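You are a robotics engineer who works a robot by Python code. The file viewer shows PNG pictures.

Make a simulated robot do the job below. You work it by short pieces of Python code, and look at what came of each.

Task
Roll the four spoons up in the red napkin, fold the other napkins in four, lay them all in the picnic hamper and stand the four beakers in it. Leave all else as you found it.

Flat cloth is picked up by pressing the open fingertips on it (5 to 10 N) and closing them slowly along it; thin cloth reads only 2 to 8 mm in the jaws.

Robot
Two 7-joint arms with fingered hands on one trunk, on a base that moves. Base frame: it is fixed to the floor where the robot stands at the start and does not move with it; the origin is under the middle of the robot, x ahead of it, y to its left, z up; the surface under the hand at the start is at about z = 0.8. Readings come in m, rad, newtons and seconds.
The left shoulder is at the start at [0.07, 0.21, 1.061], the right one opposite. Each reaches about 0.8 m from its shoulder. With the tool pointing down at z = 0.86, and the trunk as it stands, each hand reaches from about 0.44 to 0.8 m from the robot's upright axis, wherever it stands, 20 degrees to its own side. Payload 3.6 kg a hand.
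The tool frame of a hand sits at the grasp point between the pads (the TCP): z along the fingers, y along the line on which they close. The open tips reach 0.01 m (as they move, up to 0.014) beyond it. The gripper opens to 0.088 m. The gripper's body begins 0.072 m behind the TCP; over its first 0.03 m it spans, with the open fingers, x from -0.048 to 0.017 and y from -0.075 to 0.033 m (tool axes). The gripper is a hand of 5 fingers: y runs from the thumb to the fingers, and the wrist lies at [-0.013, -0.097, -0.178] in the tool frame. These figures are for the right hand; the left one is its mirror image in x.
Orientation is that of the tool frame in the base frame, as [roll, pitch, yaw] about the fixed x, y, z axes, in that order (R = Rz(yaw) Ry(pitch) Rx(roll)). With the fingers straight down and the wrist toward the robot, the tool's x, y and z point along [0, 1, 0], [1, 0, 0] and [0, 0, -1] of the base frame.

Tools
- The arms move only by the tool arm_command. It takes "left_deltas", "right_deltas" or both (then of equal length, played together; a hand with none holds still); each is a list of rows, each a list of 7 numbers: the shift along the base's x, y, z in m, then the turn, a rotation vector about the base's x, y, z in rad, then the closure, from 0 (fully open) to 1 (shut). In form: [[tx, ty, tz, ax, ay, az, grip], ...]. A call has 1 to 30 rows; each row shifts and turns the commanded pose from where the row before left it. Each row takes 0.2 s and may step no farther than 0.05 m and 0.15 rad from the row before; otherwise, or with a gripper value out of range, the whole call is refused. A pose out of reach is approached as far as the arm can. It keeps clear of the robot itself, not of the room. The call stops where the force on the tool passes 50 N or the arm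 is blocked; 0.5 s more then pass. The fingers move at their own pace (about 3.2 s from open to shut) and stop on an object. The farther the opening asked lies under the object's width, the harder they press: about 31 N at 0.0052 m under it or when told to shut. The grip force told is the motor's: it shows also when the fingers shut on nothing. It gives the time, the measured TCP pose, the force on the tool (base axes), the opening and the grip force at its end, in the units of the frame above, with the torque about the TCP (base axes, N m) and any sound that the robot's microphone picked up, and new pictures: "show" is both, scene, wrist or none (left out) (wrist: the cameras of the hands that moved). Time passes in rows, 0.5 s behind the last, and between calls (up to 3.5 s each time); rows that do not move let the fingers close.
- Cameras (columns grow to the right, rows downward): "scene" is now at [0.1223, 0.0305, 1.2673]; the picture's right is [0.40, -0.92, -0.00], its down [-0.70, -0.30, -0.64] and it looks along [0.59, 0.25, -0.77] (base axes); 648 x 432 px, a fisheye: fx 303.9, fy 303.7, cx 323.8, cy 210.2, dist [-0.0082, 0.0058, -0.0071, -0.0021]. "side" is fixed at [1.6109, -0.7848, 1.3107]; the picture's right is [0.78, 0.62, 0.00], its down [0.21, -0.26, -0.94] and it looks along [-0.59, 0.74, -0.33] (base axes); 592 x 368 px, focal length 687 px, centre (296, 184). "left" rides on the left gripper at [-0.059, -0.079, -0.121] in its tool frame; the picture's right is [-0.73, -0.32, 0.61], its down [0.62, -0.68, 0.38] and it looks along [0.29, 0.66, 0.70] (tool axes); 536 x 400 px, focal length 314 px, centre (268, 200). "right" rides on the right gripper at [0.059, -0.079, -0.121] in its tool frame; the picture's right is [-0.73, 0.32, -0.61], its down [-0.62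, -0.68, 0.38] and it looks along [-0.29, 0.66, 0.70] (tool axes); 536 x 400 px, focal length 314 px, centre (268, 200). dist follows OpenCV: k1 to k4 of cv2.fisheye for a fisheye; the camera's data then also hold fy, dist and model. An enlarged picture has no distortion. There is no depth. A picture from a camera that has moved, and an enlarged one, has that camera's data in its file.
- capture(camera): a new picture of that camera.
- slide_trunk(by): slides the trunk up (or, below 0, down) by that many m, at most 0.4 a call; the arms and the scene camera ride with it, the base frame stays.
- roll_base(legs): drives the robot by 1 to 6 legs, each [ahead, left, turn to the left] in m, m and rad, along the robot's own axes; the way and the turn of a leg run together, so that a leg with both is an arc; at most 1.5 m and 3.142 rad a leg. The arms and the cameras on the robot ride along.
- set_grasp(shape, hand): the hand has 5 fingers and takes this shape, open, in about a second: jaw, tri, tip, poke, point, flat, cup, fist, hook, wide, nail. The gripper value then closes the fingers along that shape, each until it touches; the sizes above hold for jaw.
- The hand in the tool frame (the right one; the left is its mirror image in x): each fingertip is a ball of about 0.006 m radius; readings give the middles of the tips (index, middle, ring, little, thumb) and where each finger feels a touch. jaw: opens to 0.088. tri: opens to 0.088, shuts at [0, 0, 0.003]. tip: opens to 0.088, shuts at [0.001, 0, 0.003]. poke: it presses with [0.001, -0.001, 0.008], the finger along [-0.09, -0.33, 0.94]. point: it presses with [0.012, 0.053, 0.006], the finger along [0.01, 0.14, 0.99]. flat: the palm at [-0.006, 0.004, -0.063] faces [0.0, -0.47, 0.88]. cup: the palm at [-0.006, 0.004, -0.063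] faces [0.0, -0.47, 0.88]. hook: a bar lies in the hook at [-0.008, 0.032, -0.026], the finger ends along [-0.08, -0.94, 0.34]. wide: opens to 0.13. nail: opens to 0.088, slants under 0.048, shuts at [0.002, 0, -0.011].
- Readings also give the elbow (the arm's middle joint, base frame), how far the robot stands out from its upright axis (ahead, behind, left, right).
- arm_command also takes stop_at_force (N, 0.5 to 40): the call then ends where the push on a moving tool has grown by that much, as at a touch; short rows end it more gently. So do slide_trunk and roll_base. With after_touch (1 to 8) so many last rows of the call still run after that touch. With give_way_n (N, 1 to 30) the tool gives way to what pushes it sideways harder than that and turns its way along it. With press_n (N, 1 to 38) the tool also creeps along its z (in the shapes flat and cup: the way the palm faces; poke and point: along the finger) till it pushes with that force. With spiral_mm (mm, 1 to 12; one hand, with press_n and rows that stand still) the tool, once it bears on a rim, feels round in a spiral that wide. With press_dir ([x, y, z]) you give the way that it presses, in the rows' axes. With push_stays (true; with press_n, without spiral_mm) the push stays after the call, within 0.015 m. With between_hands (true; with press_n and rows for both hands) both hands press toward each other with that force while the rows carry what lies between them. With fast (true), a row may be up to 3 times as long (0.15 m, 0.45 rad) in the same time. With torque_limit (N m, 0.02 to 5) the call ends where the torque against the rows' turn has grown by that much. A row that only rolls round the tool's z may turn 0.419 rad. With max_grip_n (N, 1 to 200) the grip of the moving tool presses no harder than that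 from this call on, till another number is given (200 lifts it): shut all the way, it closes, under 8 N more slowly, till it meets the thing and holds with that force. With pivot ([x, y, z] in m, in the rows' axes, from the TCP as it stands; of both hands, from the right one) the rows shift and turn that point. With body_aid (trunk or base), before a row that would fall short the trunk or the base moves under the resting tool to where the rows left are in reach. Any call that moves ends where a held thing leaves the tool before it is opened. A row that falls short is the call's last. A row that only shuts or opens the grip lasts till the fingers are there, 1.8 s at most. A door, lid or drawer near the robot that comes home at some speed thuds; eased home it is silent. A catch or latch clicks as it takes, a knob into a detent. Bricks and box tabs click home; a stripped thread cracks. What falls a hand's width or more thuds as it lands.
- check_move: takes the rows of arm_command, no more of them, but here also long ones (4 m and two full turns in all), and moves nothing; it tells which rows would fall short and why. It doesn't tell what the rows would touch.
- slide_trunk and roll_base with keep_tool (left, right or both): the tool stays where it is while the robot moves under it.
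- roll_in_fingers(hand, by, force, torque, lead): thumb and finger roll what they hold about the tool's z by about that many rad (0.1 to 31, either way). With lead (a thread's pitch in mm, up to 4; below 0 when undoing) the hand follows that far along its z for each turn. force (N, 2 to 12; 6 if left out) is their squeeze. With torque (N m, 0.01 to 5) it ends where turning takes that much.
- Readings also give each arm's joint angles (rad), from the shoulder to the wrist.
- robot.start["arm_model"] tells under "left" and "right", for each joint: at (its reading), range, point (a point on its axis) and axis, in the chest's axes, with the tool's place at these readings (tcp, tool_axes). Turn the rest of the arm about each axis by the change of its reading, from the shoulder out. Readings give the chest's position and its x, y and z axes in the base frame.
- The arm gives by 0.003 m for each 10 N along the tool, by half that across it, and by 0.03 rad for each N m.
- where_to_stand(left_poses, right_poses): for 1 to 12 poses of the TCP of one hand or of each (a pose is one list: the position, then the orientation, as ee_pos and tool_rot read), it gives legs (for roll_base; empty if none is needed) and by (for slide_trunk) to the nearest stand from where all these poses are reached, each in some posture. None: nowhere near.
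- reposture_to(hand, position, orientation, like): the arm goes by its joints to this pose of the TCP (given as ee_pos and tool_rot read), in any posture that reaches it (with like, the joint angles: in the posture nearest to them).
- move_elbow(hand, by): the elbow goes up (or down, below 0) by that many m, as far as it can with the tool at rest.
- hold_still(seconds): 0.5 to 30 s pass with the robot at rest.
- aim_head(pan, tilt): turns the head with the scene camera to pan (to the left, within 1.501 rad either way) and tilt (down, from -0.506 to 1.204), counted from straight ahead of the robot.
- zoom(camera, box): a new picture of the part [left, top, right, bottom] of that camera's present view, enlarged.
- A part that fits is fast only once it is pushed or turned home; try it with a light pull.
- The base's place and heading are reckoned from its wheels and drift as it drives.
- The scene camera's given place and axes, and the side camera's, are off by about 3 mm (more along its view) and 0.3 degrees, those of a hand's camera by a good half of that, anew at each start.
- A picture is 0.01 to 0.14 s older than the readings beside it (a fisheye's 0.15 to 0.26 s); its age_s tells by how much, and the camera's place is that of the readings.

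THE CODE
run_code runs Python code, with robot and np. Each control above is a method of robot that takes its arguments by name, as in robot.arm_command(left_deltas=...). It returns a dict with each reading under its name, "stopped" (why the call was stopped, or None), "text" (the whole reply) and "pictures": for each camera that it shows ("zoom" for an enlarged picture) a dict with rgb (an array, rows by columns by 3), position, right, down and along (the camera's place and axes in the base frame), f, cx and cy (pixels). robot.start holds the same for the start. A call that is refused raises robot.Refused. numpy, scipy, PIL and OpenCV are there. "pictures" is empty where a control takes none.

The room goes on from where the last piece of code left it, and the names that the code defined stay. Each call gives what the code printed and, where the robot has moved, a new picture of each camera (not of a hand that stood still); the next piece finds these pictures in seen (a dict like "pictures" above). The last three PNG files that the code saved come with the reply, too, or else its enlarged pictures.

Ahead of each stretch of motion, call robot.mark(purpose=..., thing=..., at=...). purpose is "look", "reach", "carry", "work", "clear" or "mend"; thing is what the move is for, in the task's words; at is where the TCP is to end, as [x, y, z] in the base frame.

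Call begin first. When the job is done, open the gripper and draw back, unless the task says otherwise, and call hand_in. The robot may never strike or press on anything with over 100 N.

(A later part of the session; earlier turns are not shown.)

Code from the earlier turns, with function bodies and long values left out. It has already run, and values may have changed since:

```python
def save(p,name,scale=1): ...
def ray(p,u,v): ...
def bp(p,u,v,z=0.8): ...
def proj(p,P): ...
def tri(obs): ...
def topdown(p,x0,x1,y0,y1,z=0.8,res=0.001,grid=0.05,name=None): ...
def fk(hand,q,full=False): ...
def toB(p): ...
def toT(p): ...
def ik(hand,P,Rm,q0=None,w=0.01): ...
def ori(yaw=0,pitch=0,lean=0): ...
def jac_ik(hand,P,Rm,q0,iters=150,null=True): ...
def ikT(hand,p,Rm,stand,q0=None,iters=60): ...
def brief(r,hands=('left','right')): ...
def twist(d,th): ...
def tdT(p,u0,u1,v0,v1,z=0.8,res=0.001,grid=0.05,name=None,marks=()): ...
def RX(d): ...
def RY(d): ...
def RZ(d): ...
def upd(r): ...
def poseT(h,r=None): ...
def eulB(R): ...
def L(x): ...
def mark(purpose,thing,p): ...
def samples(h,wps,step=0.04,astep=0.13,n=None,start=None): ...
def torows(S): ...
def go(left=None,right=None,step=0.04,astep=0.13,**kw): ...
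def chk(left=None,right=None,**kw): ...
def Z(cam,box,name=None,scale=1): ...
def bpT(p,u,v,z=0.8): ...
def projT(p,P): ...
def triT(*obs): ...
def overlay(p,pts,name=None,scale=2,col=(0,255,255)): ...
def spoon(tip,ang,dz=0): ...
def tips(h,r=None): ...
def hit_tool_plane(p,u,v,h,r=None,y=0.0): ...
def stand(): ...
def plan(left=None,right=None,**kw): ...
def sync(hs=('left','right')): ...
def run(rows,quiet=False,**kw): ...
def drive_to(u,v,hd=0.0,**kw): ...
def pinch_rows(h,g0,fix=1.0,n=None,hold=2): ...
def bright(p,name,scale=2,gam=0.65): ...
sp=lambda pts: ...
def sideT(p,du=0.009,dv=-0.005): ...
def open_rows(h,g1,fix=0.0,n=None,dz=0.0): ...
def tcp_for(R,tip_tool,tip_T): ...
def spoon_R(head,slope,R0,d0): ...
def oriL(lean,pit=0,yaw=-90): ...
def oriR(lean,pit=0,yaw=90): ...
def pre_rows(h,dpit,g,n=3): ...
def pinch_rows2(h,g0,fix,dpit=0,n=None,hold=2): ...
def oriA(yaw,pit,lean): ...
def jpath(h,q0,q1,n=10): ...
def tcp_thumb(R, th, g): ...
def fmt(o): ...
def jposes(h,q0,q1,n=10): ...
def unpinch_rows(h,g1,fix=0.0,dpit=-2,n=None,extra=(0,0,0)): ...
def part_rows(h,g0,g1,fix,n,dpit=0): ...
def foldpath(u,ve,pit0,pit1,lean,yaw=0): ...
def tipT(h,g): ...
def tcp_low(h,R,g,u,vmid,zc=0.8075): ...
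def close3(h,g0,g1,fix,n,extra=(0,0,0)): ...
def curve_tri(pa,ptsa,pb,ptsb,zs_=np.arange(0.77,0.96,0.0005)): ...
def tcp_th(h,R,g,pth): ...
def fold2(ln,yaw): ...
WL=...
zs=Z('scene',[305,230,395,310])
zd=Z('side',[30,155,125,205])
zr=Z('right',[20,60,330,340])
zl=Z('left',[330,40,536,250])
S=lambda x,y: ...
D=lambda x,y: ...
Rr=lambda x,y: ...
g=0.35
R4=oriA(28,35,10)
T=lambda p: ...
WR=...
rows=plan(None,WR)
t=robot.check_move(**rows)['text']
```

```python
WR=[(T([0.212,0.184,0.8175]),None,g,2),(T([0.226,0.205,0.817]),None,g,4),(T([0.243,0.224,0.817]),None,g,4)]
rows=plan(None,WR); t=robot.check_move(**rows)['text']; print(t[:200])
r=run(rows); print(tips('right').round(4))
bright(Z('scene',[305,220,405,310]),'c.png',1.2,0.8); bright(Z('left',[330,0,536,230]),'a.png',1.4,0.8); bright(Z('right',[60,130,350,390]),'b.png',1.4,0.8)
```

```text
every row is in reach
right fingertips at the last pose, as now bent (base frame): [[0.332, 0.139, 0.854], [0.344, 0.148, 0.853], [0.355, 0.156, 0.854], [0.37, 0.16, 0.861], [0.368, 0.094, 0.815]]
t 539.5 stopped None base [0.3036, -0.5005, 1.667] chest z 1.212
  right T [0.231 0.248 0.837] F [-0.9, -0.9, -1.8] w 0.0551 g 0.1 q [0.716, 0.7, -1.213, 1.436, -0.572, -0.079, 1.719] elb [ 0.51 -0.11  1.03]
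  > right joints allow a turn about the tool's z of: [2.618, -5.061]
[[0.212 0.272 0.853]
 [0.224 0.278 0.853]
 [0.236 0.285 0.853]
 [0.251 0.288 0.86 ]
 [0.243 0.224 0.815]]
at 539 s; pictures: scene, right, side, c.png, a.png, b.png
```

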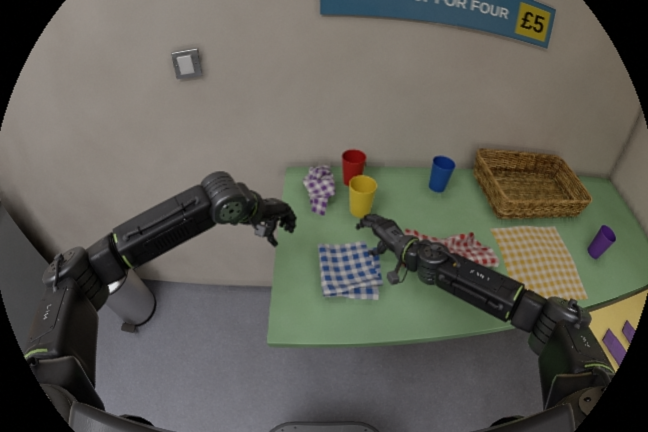

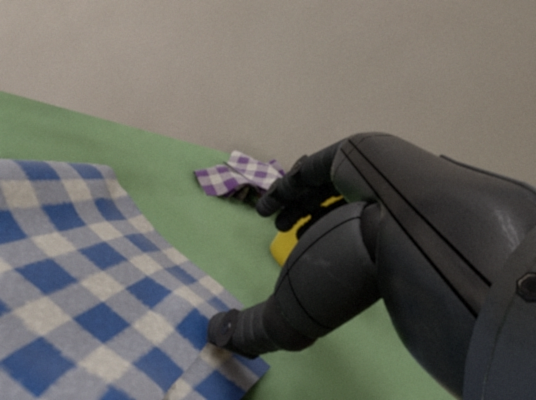

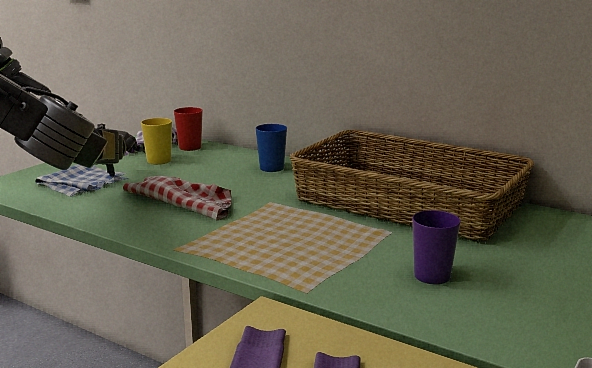

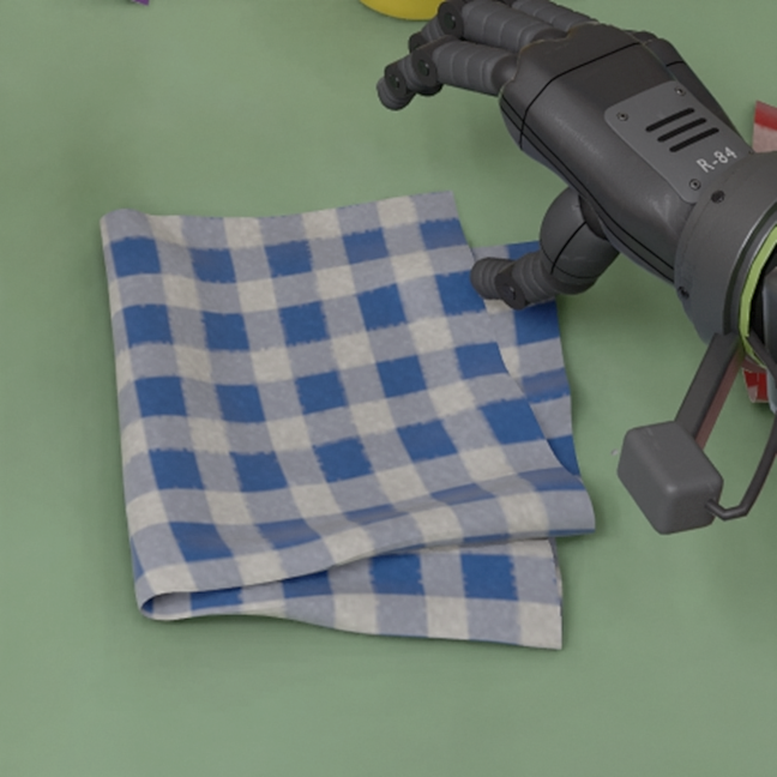

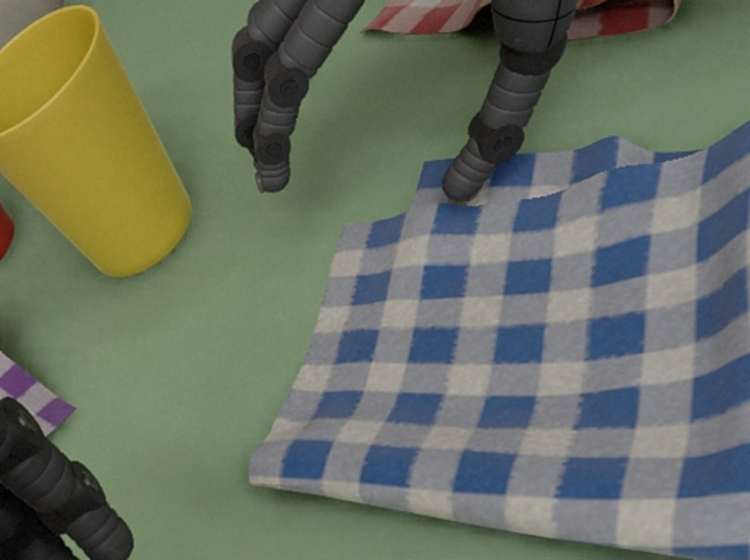

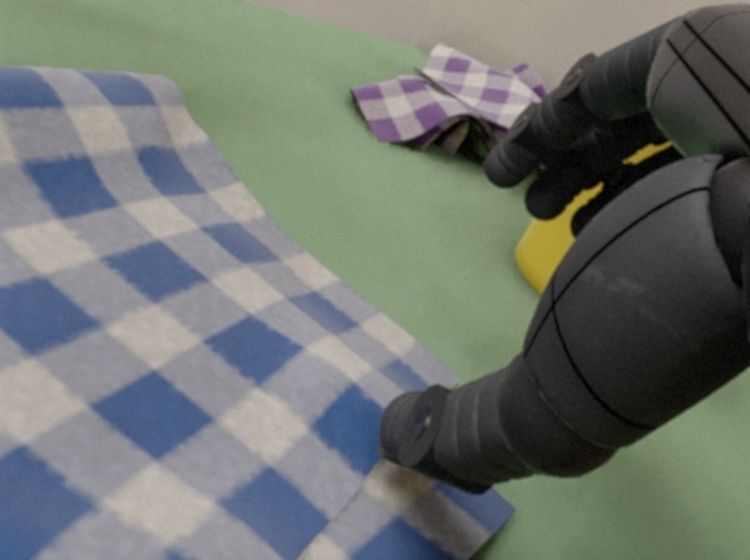

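```python
R5=oriA(28,16,8); T5=lambda p:tcp_th('right',R5,g,p)
WR=[(T([0.243,0.224,0.825]),None,g,1),(T5([0.218,0.228,0.824]),R5,g,3),(T5([0.218,0.228,0.8135]),None,g,3),(T5([0.230,0.218,0.8135]),None,g,3)]
rows=plan(None,WR); t=robot.check_move(**rows)['text']; print(t[:200])
r=run(rows); print(tips('right').round(4))
bright(Z('scene',[305,220,405,310]),'c.png',1.2,0.8); bright(Z('left',[330,0,536,230]),'a.png',1.4,0.8)
```

```text
every row is in reach
right fingertips at the last pose, as now bent (base frame): [[0.315, 0.14, 0.829], [0.326, 0.148, 0.828], [0.338, 0.156, 0.83], [0.351, 0.163, 0.839], [0.356, 0.087, 0.812]]
t 541.9 stopped None base [0.3036, -0.5005, 1.667] chest z 1.212
  right T [0.214 0.247 0.823] F [-0.3, -0.3, -1.8] w 0.0551 g 0.0 q [1.335, 0.588, -2.035, 1.422, 0.052, -0.246, 1.726] elb [ 0.48 -0.03  1.14]
  > right joints allow a turn about the tool's z of: [2.618, -1.396]
[[0.194 0.275 0.829]
 [0.206 0.281 0.829]
 [0.218 0.288 0.83 ]
 [0.231 0.293 0.839]
 [0.229 0.219 0.812]]
at 542 s; pictures: scene, right, side, c.png, a.png
```

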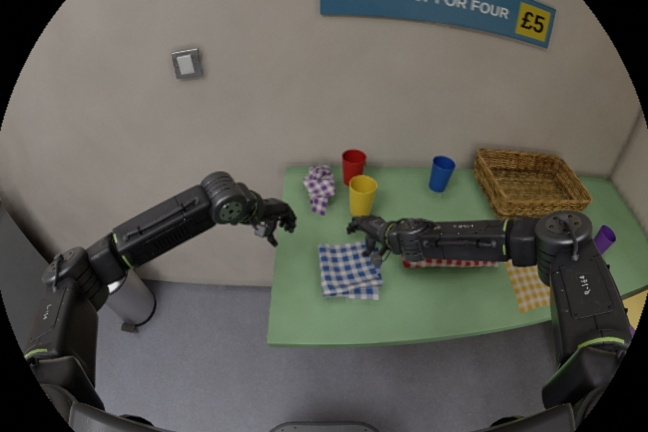

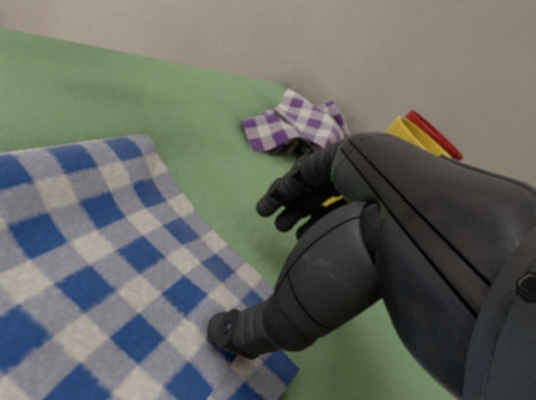

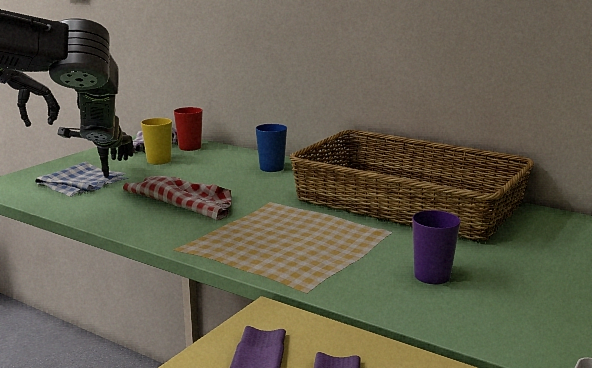

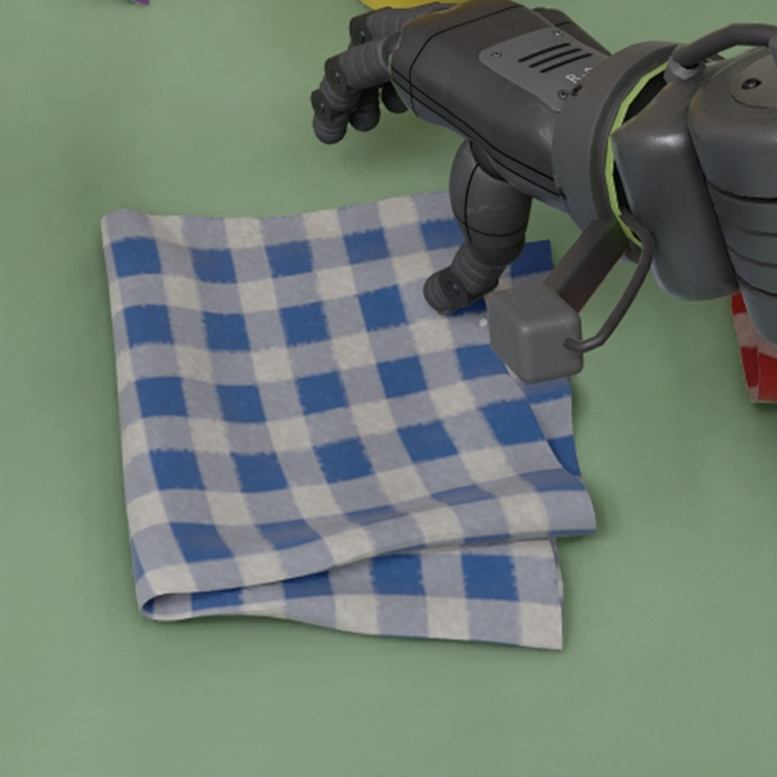

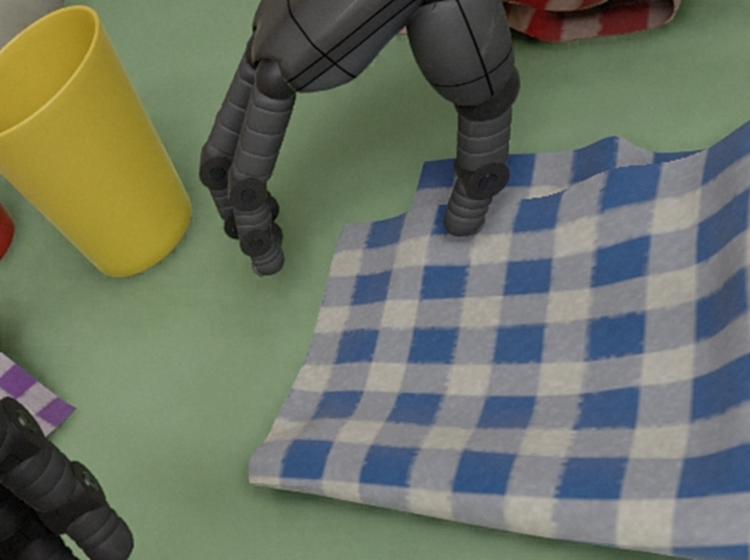

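```python
WR=[(T5([0.228,0.220,0.8105]),None,g,2),(T5([0.240,0.209,0.8105]),None,g,3)]
r=go(None,WR); print(tips('right').round(4))
bright(Z('scene',[305,220,405,310]),'c.png',1.2,0.8); bright(Z('left',[330,0,536,230]),'a.png',1.4,0.8)
```

```text
t 543.5 stopped None base [0.3036, -0.5005, 1.667] chest z 1.212
  right T [0.225 0.238 0.821] F [-0.8, 0.4, -0.1] w 0.0599 g 0.1 q [1.319, 0.634, -2.019, 1.464, 0.033, -0.253, 1.714] elb [ 0.5  -0.04  1.13]
  > right joints allow a turn about the tool's z of: [2.618, -1.571]
[[0.204 0.265 0.827]
 [0.216 0.272 0.827]
 [0.228 0.278 0.828]
 [0.241 0.284 0.837]
 [0.24  0.209 0.809]]
at 543 s; pictures: scene, right, side, c.png, a.png
```

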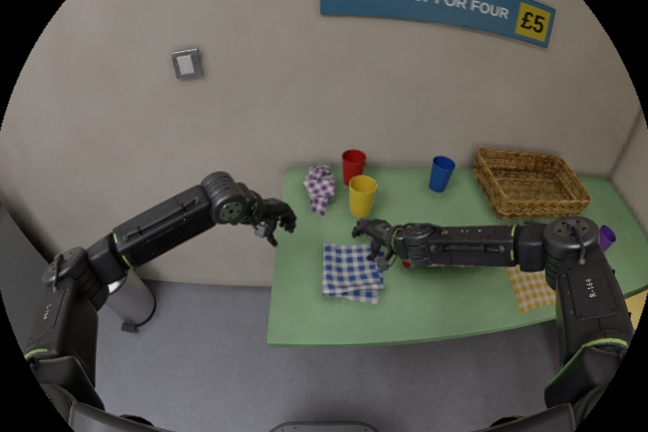

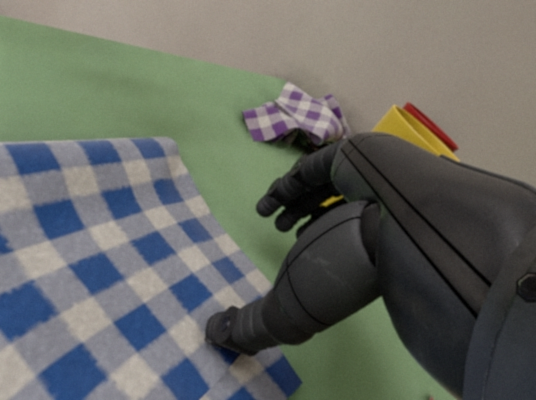

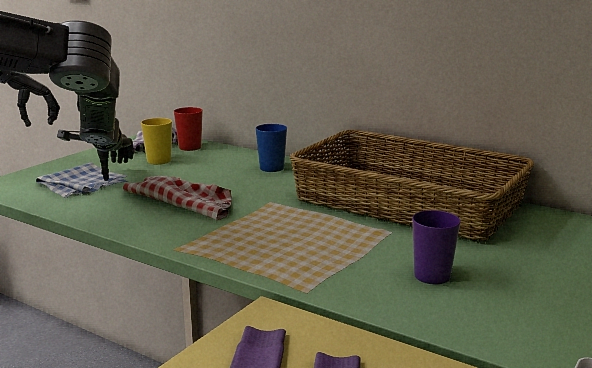

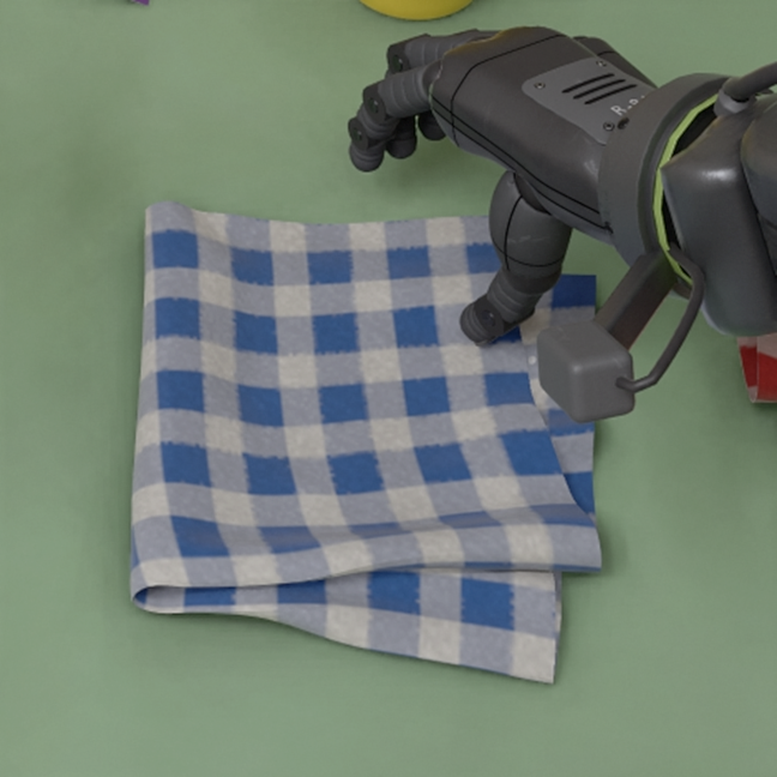

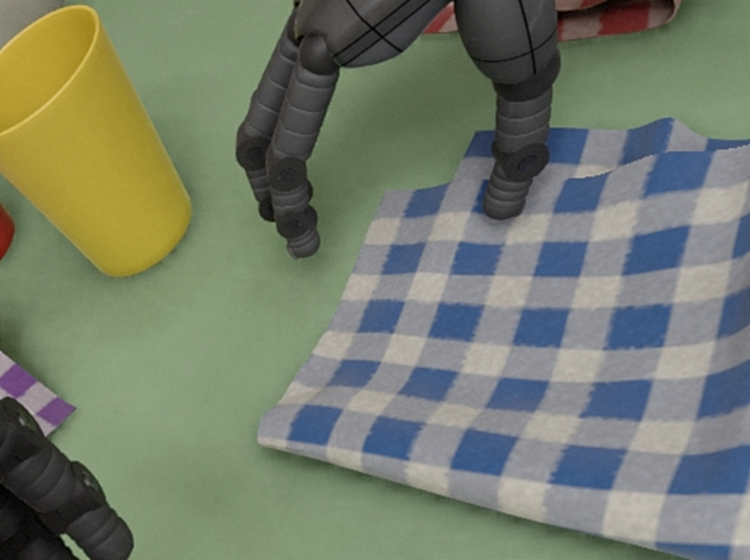

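```python
sc=robot.capture(camera='scene')['pictures']['scene']
R6=ori(25,1)
mark('carry','blue napkin',[0.43,0.068,0.811])
WR=[(T5([0.24,0.209,0.828]),None,0.3,2),([0.20,0.17,0.835],R6,0.17,4),([0.197,0.168,0.8125],None,0.17,3)]
rows=plan(None,WR); t=robot.check_move(**rows)['text']; print(t[:100])
r=run(rows); print(tips('right').round(4))
WR=[([0.225,0.10,0.8125],None,None,4),([0.29,0.07,0.8125],None,None,4),([0.425,0.066,0.8125],None,None,7)]
rows=plan(None,WR); rows['right_deltas']=[[0,0,0,0,0,0,0.17]]*2+rows['right_deltas']; t=robot.check_move(**rows)['text']; print(t[:300])
if t.startswith('every'):
    r=run(rows,press_n=4,press_dir=[0,0,-1]); print(tips('right').round(4))
    bright(Z('side',[50,160,250,270]),'b.png',1.6)
```

```text
every row is in reach
right fingertips at the last pose, as now bent (base frame): [[0.306, 0.061, 0
t 545.9 stopped None base [0.3036, -0.5005, 1.667] chest z 1.2133
  right T [0.197 0.168 0.811] F [-0.1, 0.2, -0.4] w 0.0732 g 0.1 q [1.478, 0.499, -2.203, 1.7, 0.478, -0.651, 1.524] elb [ 0.46 -0.01  1.17]
  > right joints allow a turn about the tool's z of: [2.269, -0.698]
[[0.174 0.204 0.808]
 [0.188 0.21  0.808]
 [0.2   0.216 0.812]
 [0.212 0.222 0.824]
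 [0.215 0.128 0.808]]
every row is in reach
right fingertips at the last pose, as now bent (base frame): [[0.538, -0.012, 0.807], [0.551, -0.006, 0.808], [0.562, 0.002, 0.811], [0.574, 0.008, 0.824], [0.585, -0.084, 0.808]]
t 549.9 stopped None base [0.3036, -0.5005, 1.667] chest z 1.2134
  right T [0.425 0.065 0.811] F [-1.0, 0.1, 2.3] w 0.0656 g 0.6 q [1.555, 1.265, -2.372, 1.986, 0.283, -0.353, 1.213] elb [ 0.62 -0.18  1.19]
  > right joints allow a turn about the tool's z of: [2.094, -0.175]
[[0.404 0.097 0.809]
 [0.417 0.102 0.808]
 [0.432 0.104 0.812]
 [0.443 0.111 0.821]
 [0.44  0.03  0.808]]
at 550 s; pictures: scene, right, side, b.png
```

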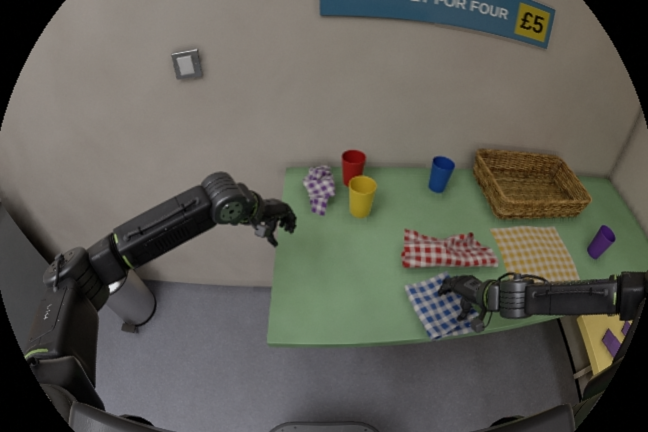

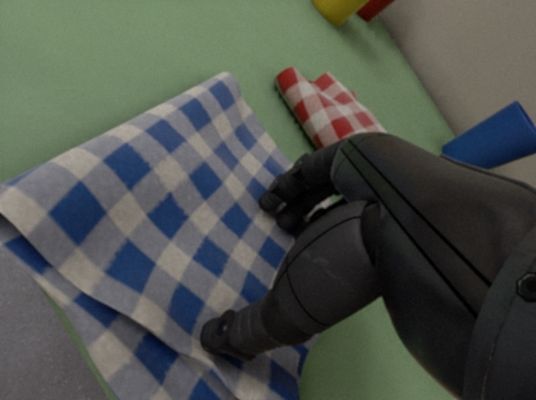

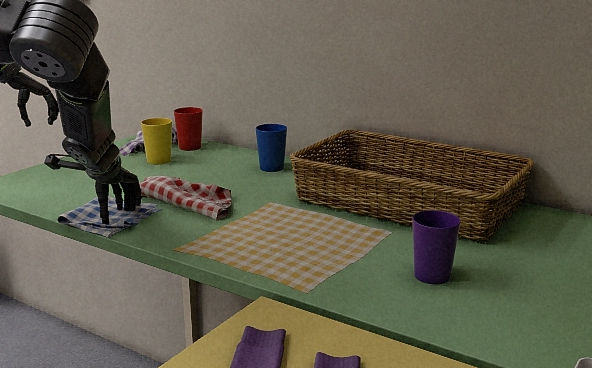

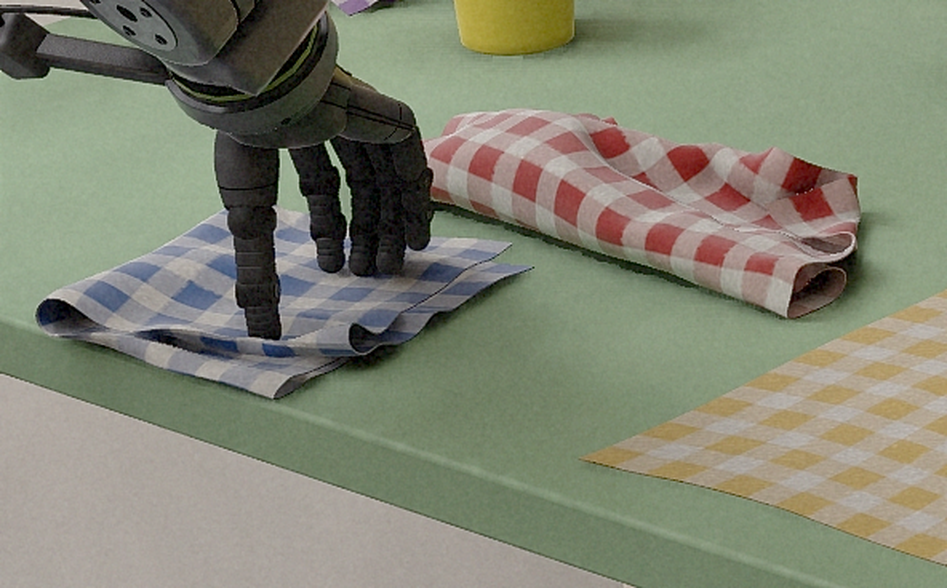

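```python
mark('clear','blue napkin',[0.38,0.08,0.92])
rows=plan([([0.02,0.19,0.90],oriA(-25,20,-5),0.5,6)],[([0.425,0.065,0.84],None,0.2,2),([0.38,0.08,0.92],oriA(25,5,10),0.5,4)])
t=robot.check_move(**rows)['text']; print(t[:200])
r=run(rows)
mark('reach','purple napkin',[0.09,0.42,0.83])
r=drive_to(0.16,-0.22)
zs=Z('scene',[280,170,350,250]); bright(zs,'a.png',1.4,0.8); zl=Z('left',[150,20,380,250]); bright(zl,'b.png',1.6,0.8)
```

```text
every row is in reach
left fingertips at the last pose, as now bent (base frame): [[0.16, 0.06, 0.907], [0.147, 0.066, 0.905], [0.133, 0.07, 0.907], [0.12, 0.073, 0.916], [0.139, 0.019, 0.889]]
right 
t 552.9 stopped None base [0.3036, -0.5005, 1.667] chest z 1.2127
  left T [0.018 0.19  0.901] F [1.0, 1.8, 2.4] w 0.0424 g 0.1 q [0.745, 0.836, -1.122, 1.908, 0.415, -0.682, 0.829] elb [-0.29 -0.13  1.06]
  right T [0.381 0.08  0.919] F [0.2, 0.2, -1.8] w 0.0435 g 0.1 q [1.7, 1.407, -2.175, 2.15, 1.052, -0.429, 0.6] elb [ 0.64 -0.21  1.21]
  > left joints allow a turn about the tool's z of: [0.524, -0.873]
  > right joints allow a turn about the tool's z of: [2.618, 0.0]
t 554.8 stopped None base [0.3294, -0.3459, 1.664] chest z 1.2127
  left T [0.055 0.335 0.9  ] F [2.2, 1.2, 2.2] w 0.0424 g 0.0 q [0.749, 0.834, -1.124, 1.908, 0.415, -0.684, 0.829] elb [-0.26  0.02  1.06]
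  right T [0.418 0.226 0.918] F [0.6, -0.2, -1.8] w 0.0435 g 0.1 q [1.698, 1.405, -2.175, 2.15, 1.052, -0.429, 0.6] elb [ 0.67 -0.07  1.21]
stand [ 0.164 -0.209  0.069  1.213]
at 555 s; pictures: scene, right, left, side, a.png, b.png
```

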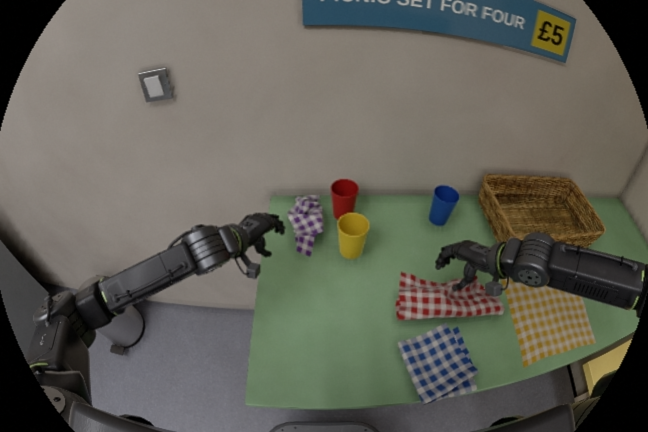

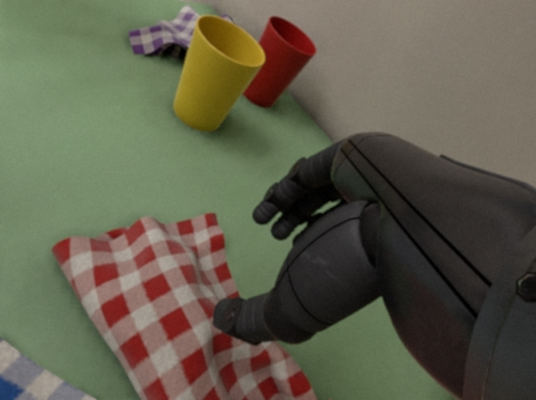

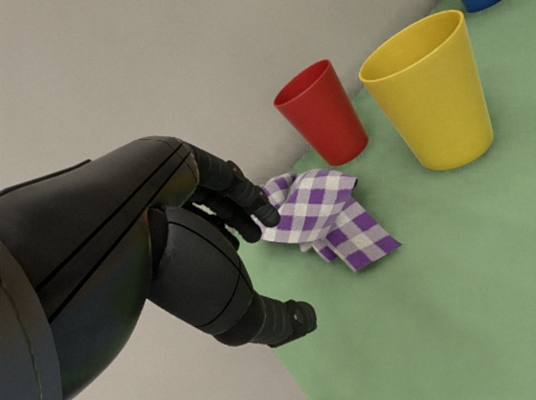

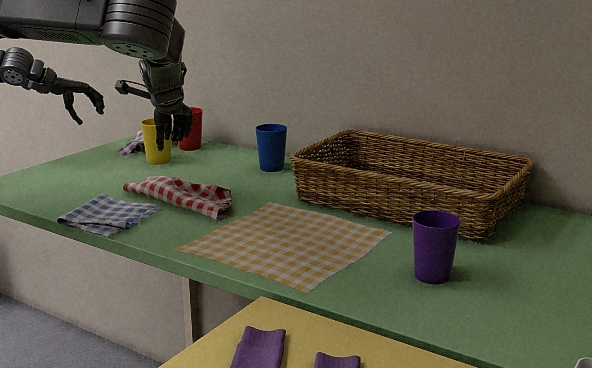

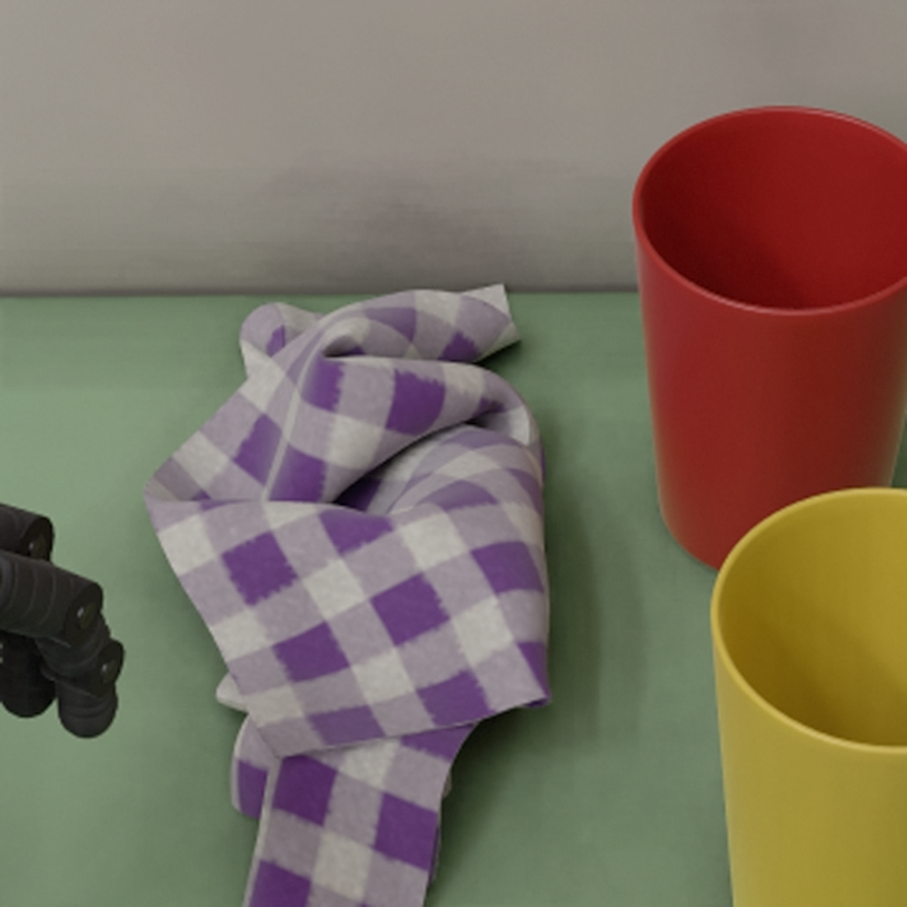

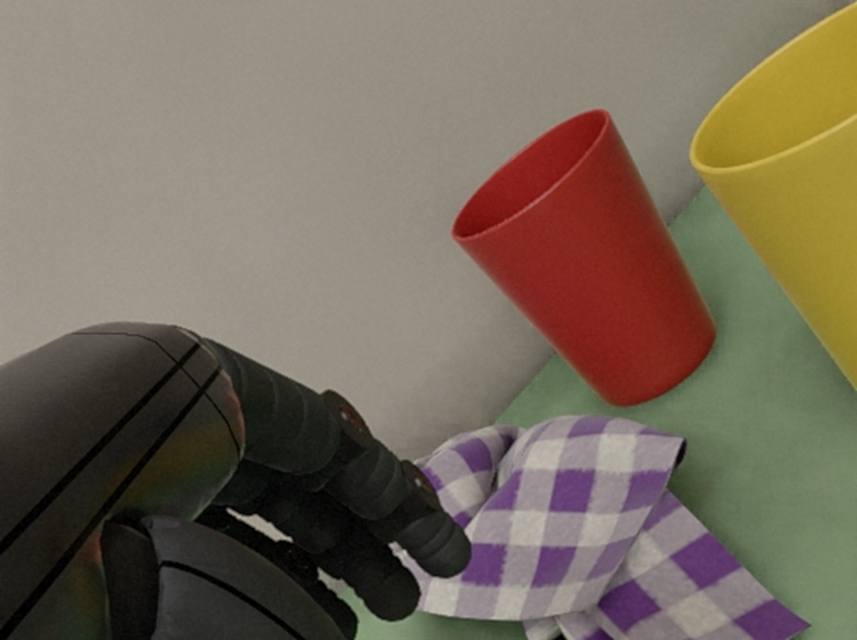

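```python
zl=Z('left',[240,150,420,290]); bright(zl,'b.png',1.7,0.8); zs=Z('scene',[275,190,345,260]); bright(zs,'a.png',1.4,0.8)
print(toT(zl['position']))
```

```text
[0.05  0.209 0.991]
at 555 s; pictures: b.png, a.png
```

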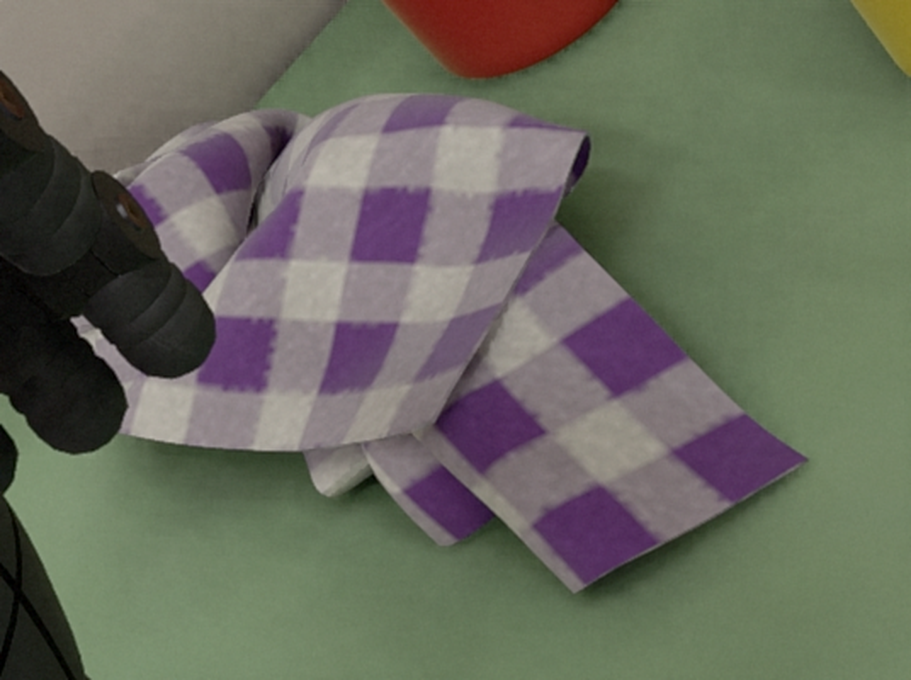

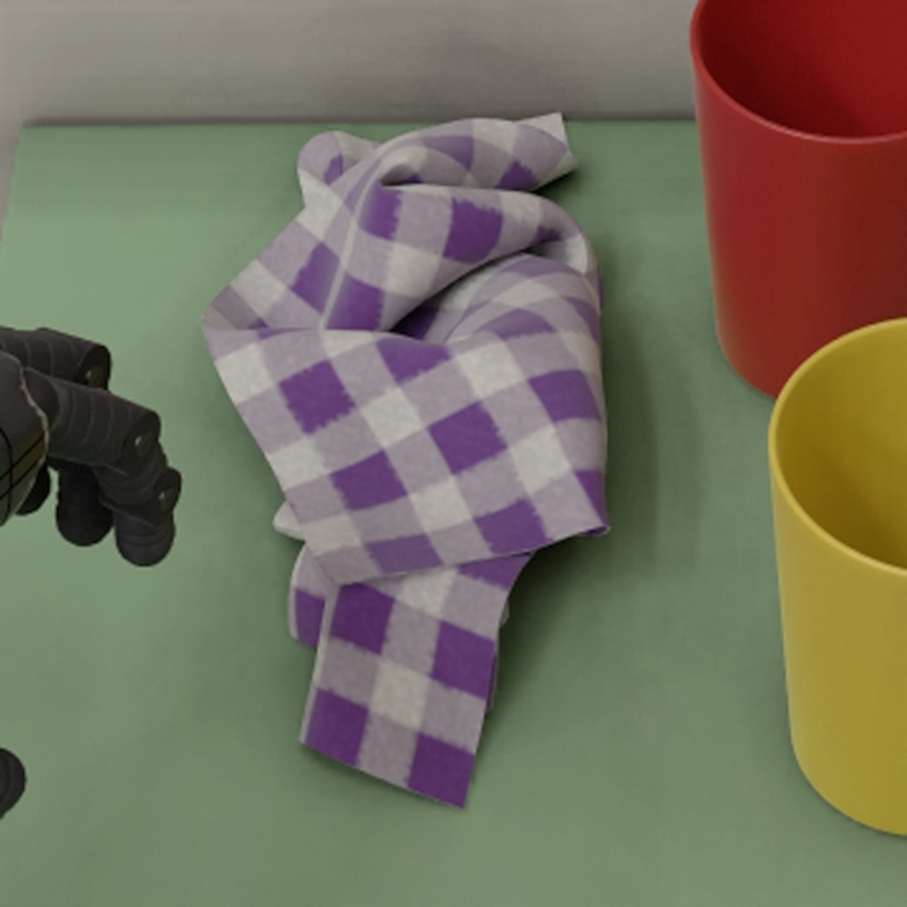

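```python
S=lambda x,y:(zs,x/1.4,y/1.4); Lc=lambda x,y:(zl,x/1.7,y/1.7)
for n,a,b in [('M',(337,586),(435,427)),('hem1',(324,558),(383,437)),('hem2',(305,530),(340,445)),('hem3',(284,490),(303,451)),('hem4',(262,450),(252,450)),('hem5',(236,406),(186,446)),('hem6',(216,365),(128,434)),
              ('rt hem a',(440,567),(472,360)),('rt hem b',(495,557),(503,310)),('curl',(607,528),(586,133)),('D',(463,807),(807,460)),('Dfold',(301,741),(577,592)),('low dark',(362,615),(487,425)),('low white',(397,690),(607,440)),('in',(360,484),(355,357)),('in2',(467,438),(391,225))]:
    p,e=triT(S(*a),Lc(*b)); print(n,p.round(4),e.round(4))
```

```text
M [0.1   0.41  0.823] [0.001 0.001]
hem1 [0.095 0.421 0.82 ] [0.002 0.002]
hem2 [0.09 0.43 0.82] [0.002 0.002]
hem3 [0.085 0.443 0.817] [0.001 0.001]
hem4 [0.08  0.454 0.819] [0. 0.]
hem5 [0.073 0.463 0.825] [0.001 0.001]
hem6 [0.067 0.47  0.832] [0.001 0.001]
rt hem a [0.121 0.431 0.806] [0.003 0.003]
rt hem b [0.134 0.436 0.804] [0.003 0.003]
curl [0.161 0.423 0.828] [0.001 0.001]
D [0.13  0.367 0.798] [0.001 0.001]
Dfold [0.092 0.383 0.801] [0.001 0.001]
low dark [0.105 0.405 0.819] [0.001 0.001]
low white [0.114 0.389 0.811] [0.001 0.001]
in [0.104 0.438 0.826] [0.001 0.001]
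in2 [0.129 0.446 0.833] [0.001 0.001]
at 555 s; pictures: none, as the robot has not moved
```

```python
R7=oriA(-35,38,-5); g=0.5
T7=lambda p,gg=None:tcp_th('left',R7,g if gg is None else gg,p)
WL=[(T7([0.072,0.378,0.826]),R7,g,6)]
rows=plan(WL,None); t=robot.check_move(**rows)['text']; print(t[:300])
if t.startswith('every'):
    r=run(rows); print(tips('left').round(4))
    zl=Z('left',[200,160,440,360]); bright(zl,'b.png',1.7,0.7); zs=Z('scene',[275,200,345,270]); bright(zs,'a.png',1.4,0.8); print(toT(zl['position']))
```

```text
every row is in reach
left fingertips at the last pose, as now bent (base frame): [[0.209, 0.266, 0.861], [0.197, 0.274, 0.859], [0.184, 0.281, 0.862], [0.17, 0.284, 0.87], [0.183, 0.231, 0.826]]
t 556.7 stopped None base [0.3293, -0.3459, 1.664] chest z 1.2128
  left T [0.084 0.393 0.846] F [2.7, 2.4, 3.1] w 0.0424 g 0.0 q [0.658, 0.628, -1.103, 1.415, 0.243, -0.019, 0.719] elb [-0.21  0.03  1.01]
  > left joints allow a turn about the tool's z of: [4.887, -1.222]
[[0.101 0.409 0.862]
 [0.09  0.418 0.86 ]
 [0.079 0.425 0.862]
 [0.065 0.43  0.87 ]
 [0.072 0.376 0.826]]
[0.044 0.251 0.896]
at 557 s; pictures: scene, left, side, b.png, a.png
```

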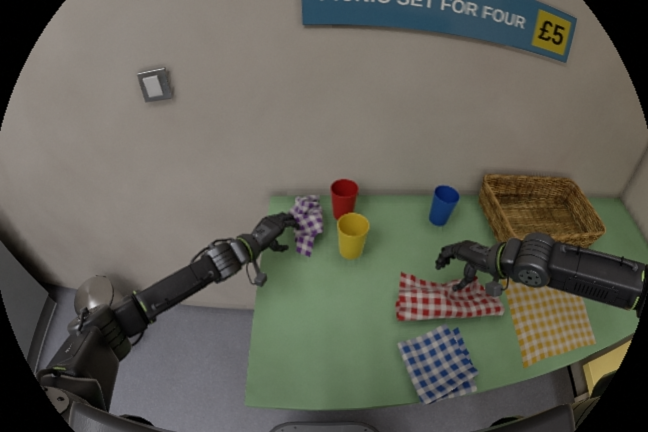

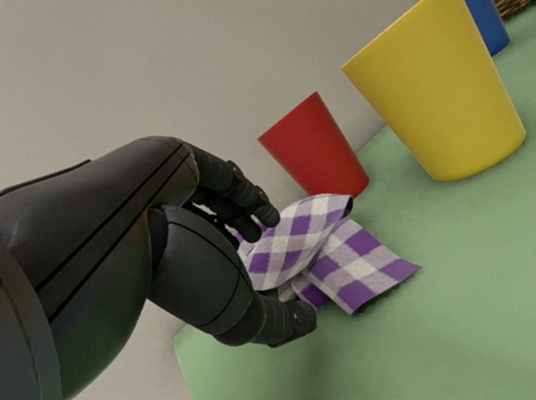

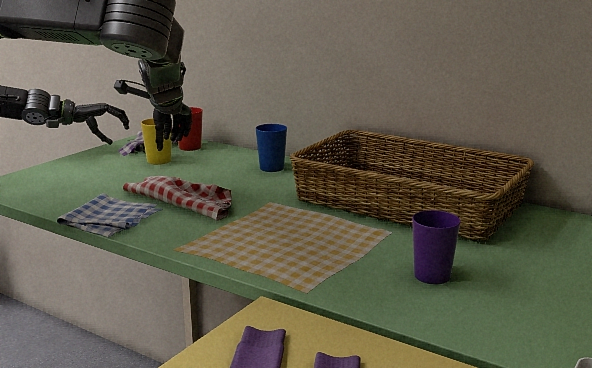

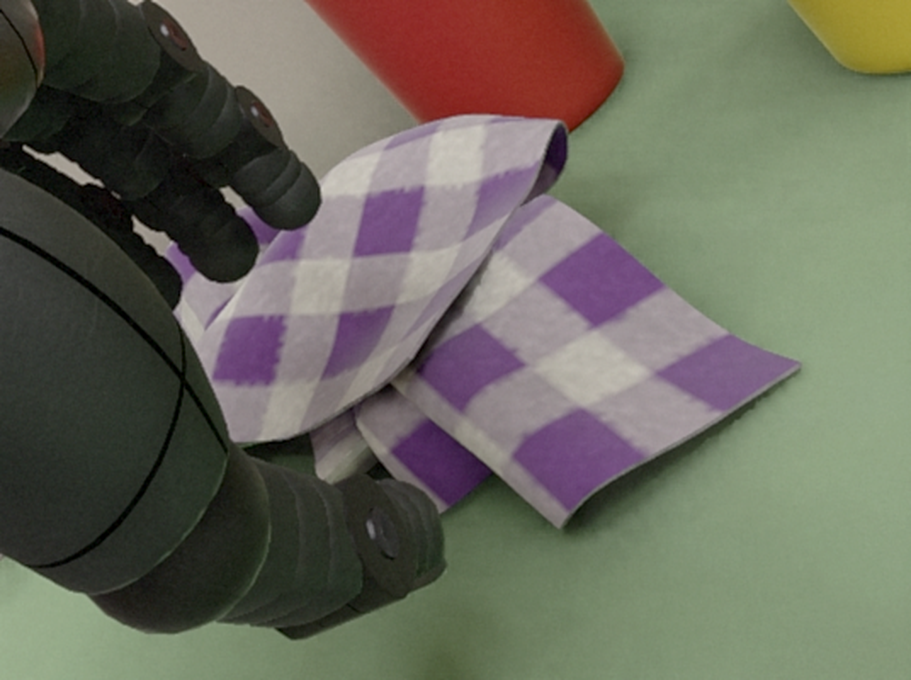

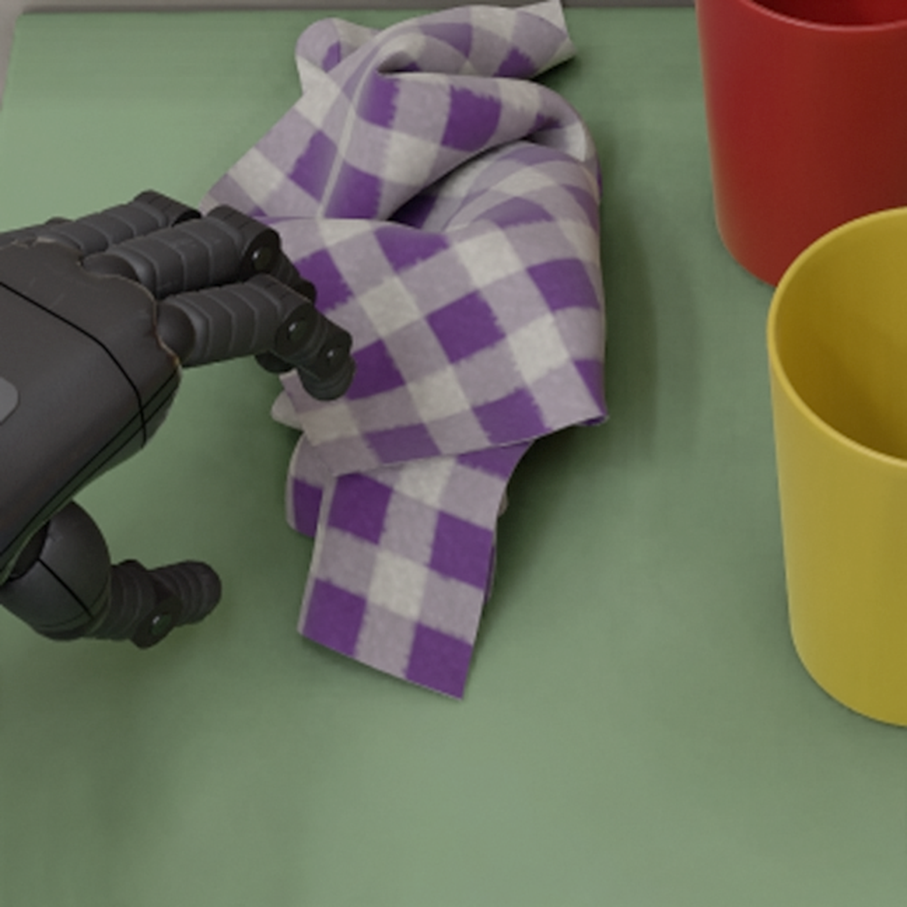

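```python
for n,a,b in [('M',(335,476),(412,360)),('hem1',(322,449),(378,391)),('hem2',(303,420),(345,408)),('hem3',(282,380),(310,430)),('hem4',(260,340),(258,443)),
              ('curl',(605,418),(562,122)),('D',(462,697),(801,367)),('Dfold',(299,632),(564,527)),('low dark',(360,505),(472,365)),('low white',(395,580),(590,367)),('low edge',(325,480),(395,383)),('low edge2',(318,540),(455,435)),('fold2 tip',(292,527),(445,512)),('fold3 tip',(273,412),(322,478)),('in2',(466,327),(390,222)),('dark b',(398,443),(430,320))]:
    p,e=triT(S(*a),Lc(*b)); print(n,p.round(4),e.round(4))
```

```text
M [0.099 0.405 0.827] [0.001 0.001]
hem1 [0.095 0.417 0.822] [0.001 0.001]
hem2 [0.09  0.426 0.821] [0.001 0.001]
hem3 [0.085 0.44  0.818] [0. 0.]
hem4 [0.079 0.452 0.819] [0. 0.]
curl [0.16  0.421 0.829] [0.002 0.002]
D [0.128 0.364 0.8  ] [0.002 0.002]
Dfold [0.091 0.378 0.805] [0.002 0.002]
low dark [0.105 0.402 0.82 ] [0.001 0.001]
low white [0.113 0.386 0.813] [0.001 0.001]
low edge [0.096 0.406 0.825] [0.002 0.002]
low edge2 [0.094 0.396 0.817] [0.002 0.002]
fold2 tip [0.087 0.409 0.803] [0.001 0.001]
fold3 tip [0.082 0.437 0.81 ] [0.001 0.001]
in2 [0.128 0.444 0.833] [0.001 0.001]
dark b [0.112 0.419 0.823] [0.002 0.002]
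at 557 s; pictures: none, as the robot has not moved
```

```python
R8=oriA(-52,38,0); g=0.38
T8=lambda p:tcp_th('left',R8,g,p)
WL=[(T8([0.045,0.42,0.826]),R8,g,4),(T8([0.055,0.452,0.818]),None,g,3),(T8([0.088,0.467,0.8175]),None,g,4),(T8([0.093,0.458,0.829]),None,g,3)]
rows=plan(WL,None); t=robot.check_move(**rows)['text']; print(t[:400])
if t.startswith('every'):
    r=run(rows); print(tips('left').round(4))
    zl=Z('left',[200,160,470,390]); bright(zl,'b.png',1.7,0.7); zs=Z('scene',[275,190,345,260]); bright(zs,'a.png',1.4,0.8)
```

```text
every row is in reach
left fingertips at the last pose, as now bent (base frame): [[0.235, 0.342, 0.866], [0.226, 0.352, 0.866], [0.215, 0.361, 0.869], [0.203, 0.367, 0.879], [0.199, 0.315, 0.832]]
t 560.9 stopped None base [0.3293, -0.3459, 1.664] chest z 1.2128
  left T [0.113 0.472 0.853] F [2.7, 3.2, 3.6] w 0.0551 g 0.1 q [1.087, 0.34, -1.623, 0.724, 0.211, 0.492, 1.023] elb [-0.12  0.12  1.07]
  > left joints allow a turn about the tool's z of: [0.175, -2.793]
[[0.137 0.485 0.87 ]
 [0.129 0.497 0.869]
 [0.12  0.506 0.873]
 [0.108 0.514 0.882]
 [0.094 0.458 0.83 ]]
at 561 s; pictures: scene, left, side, b.png, a.png
```

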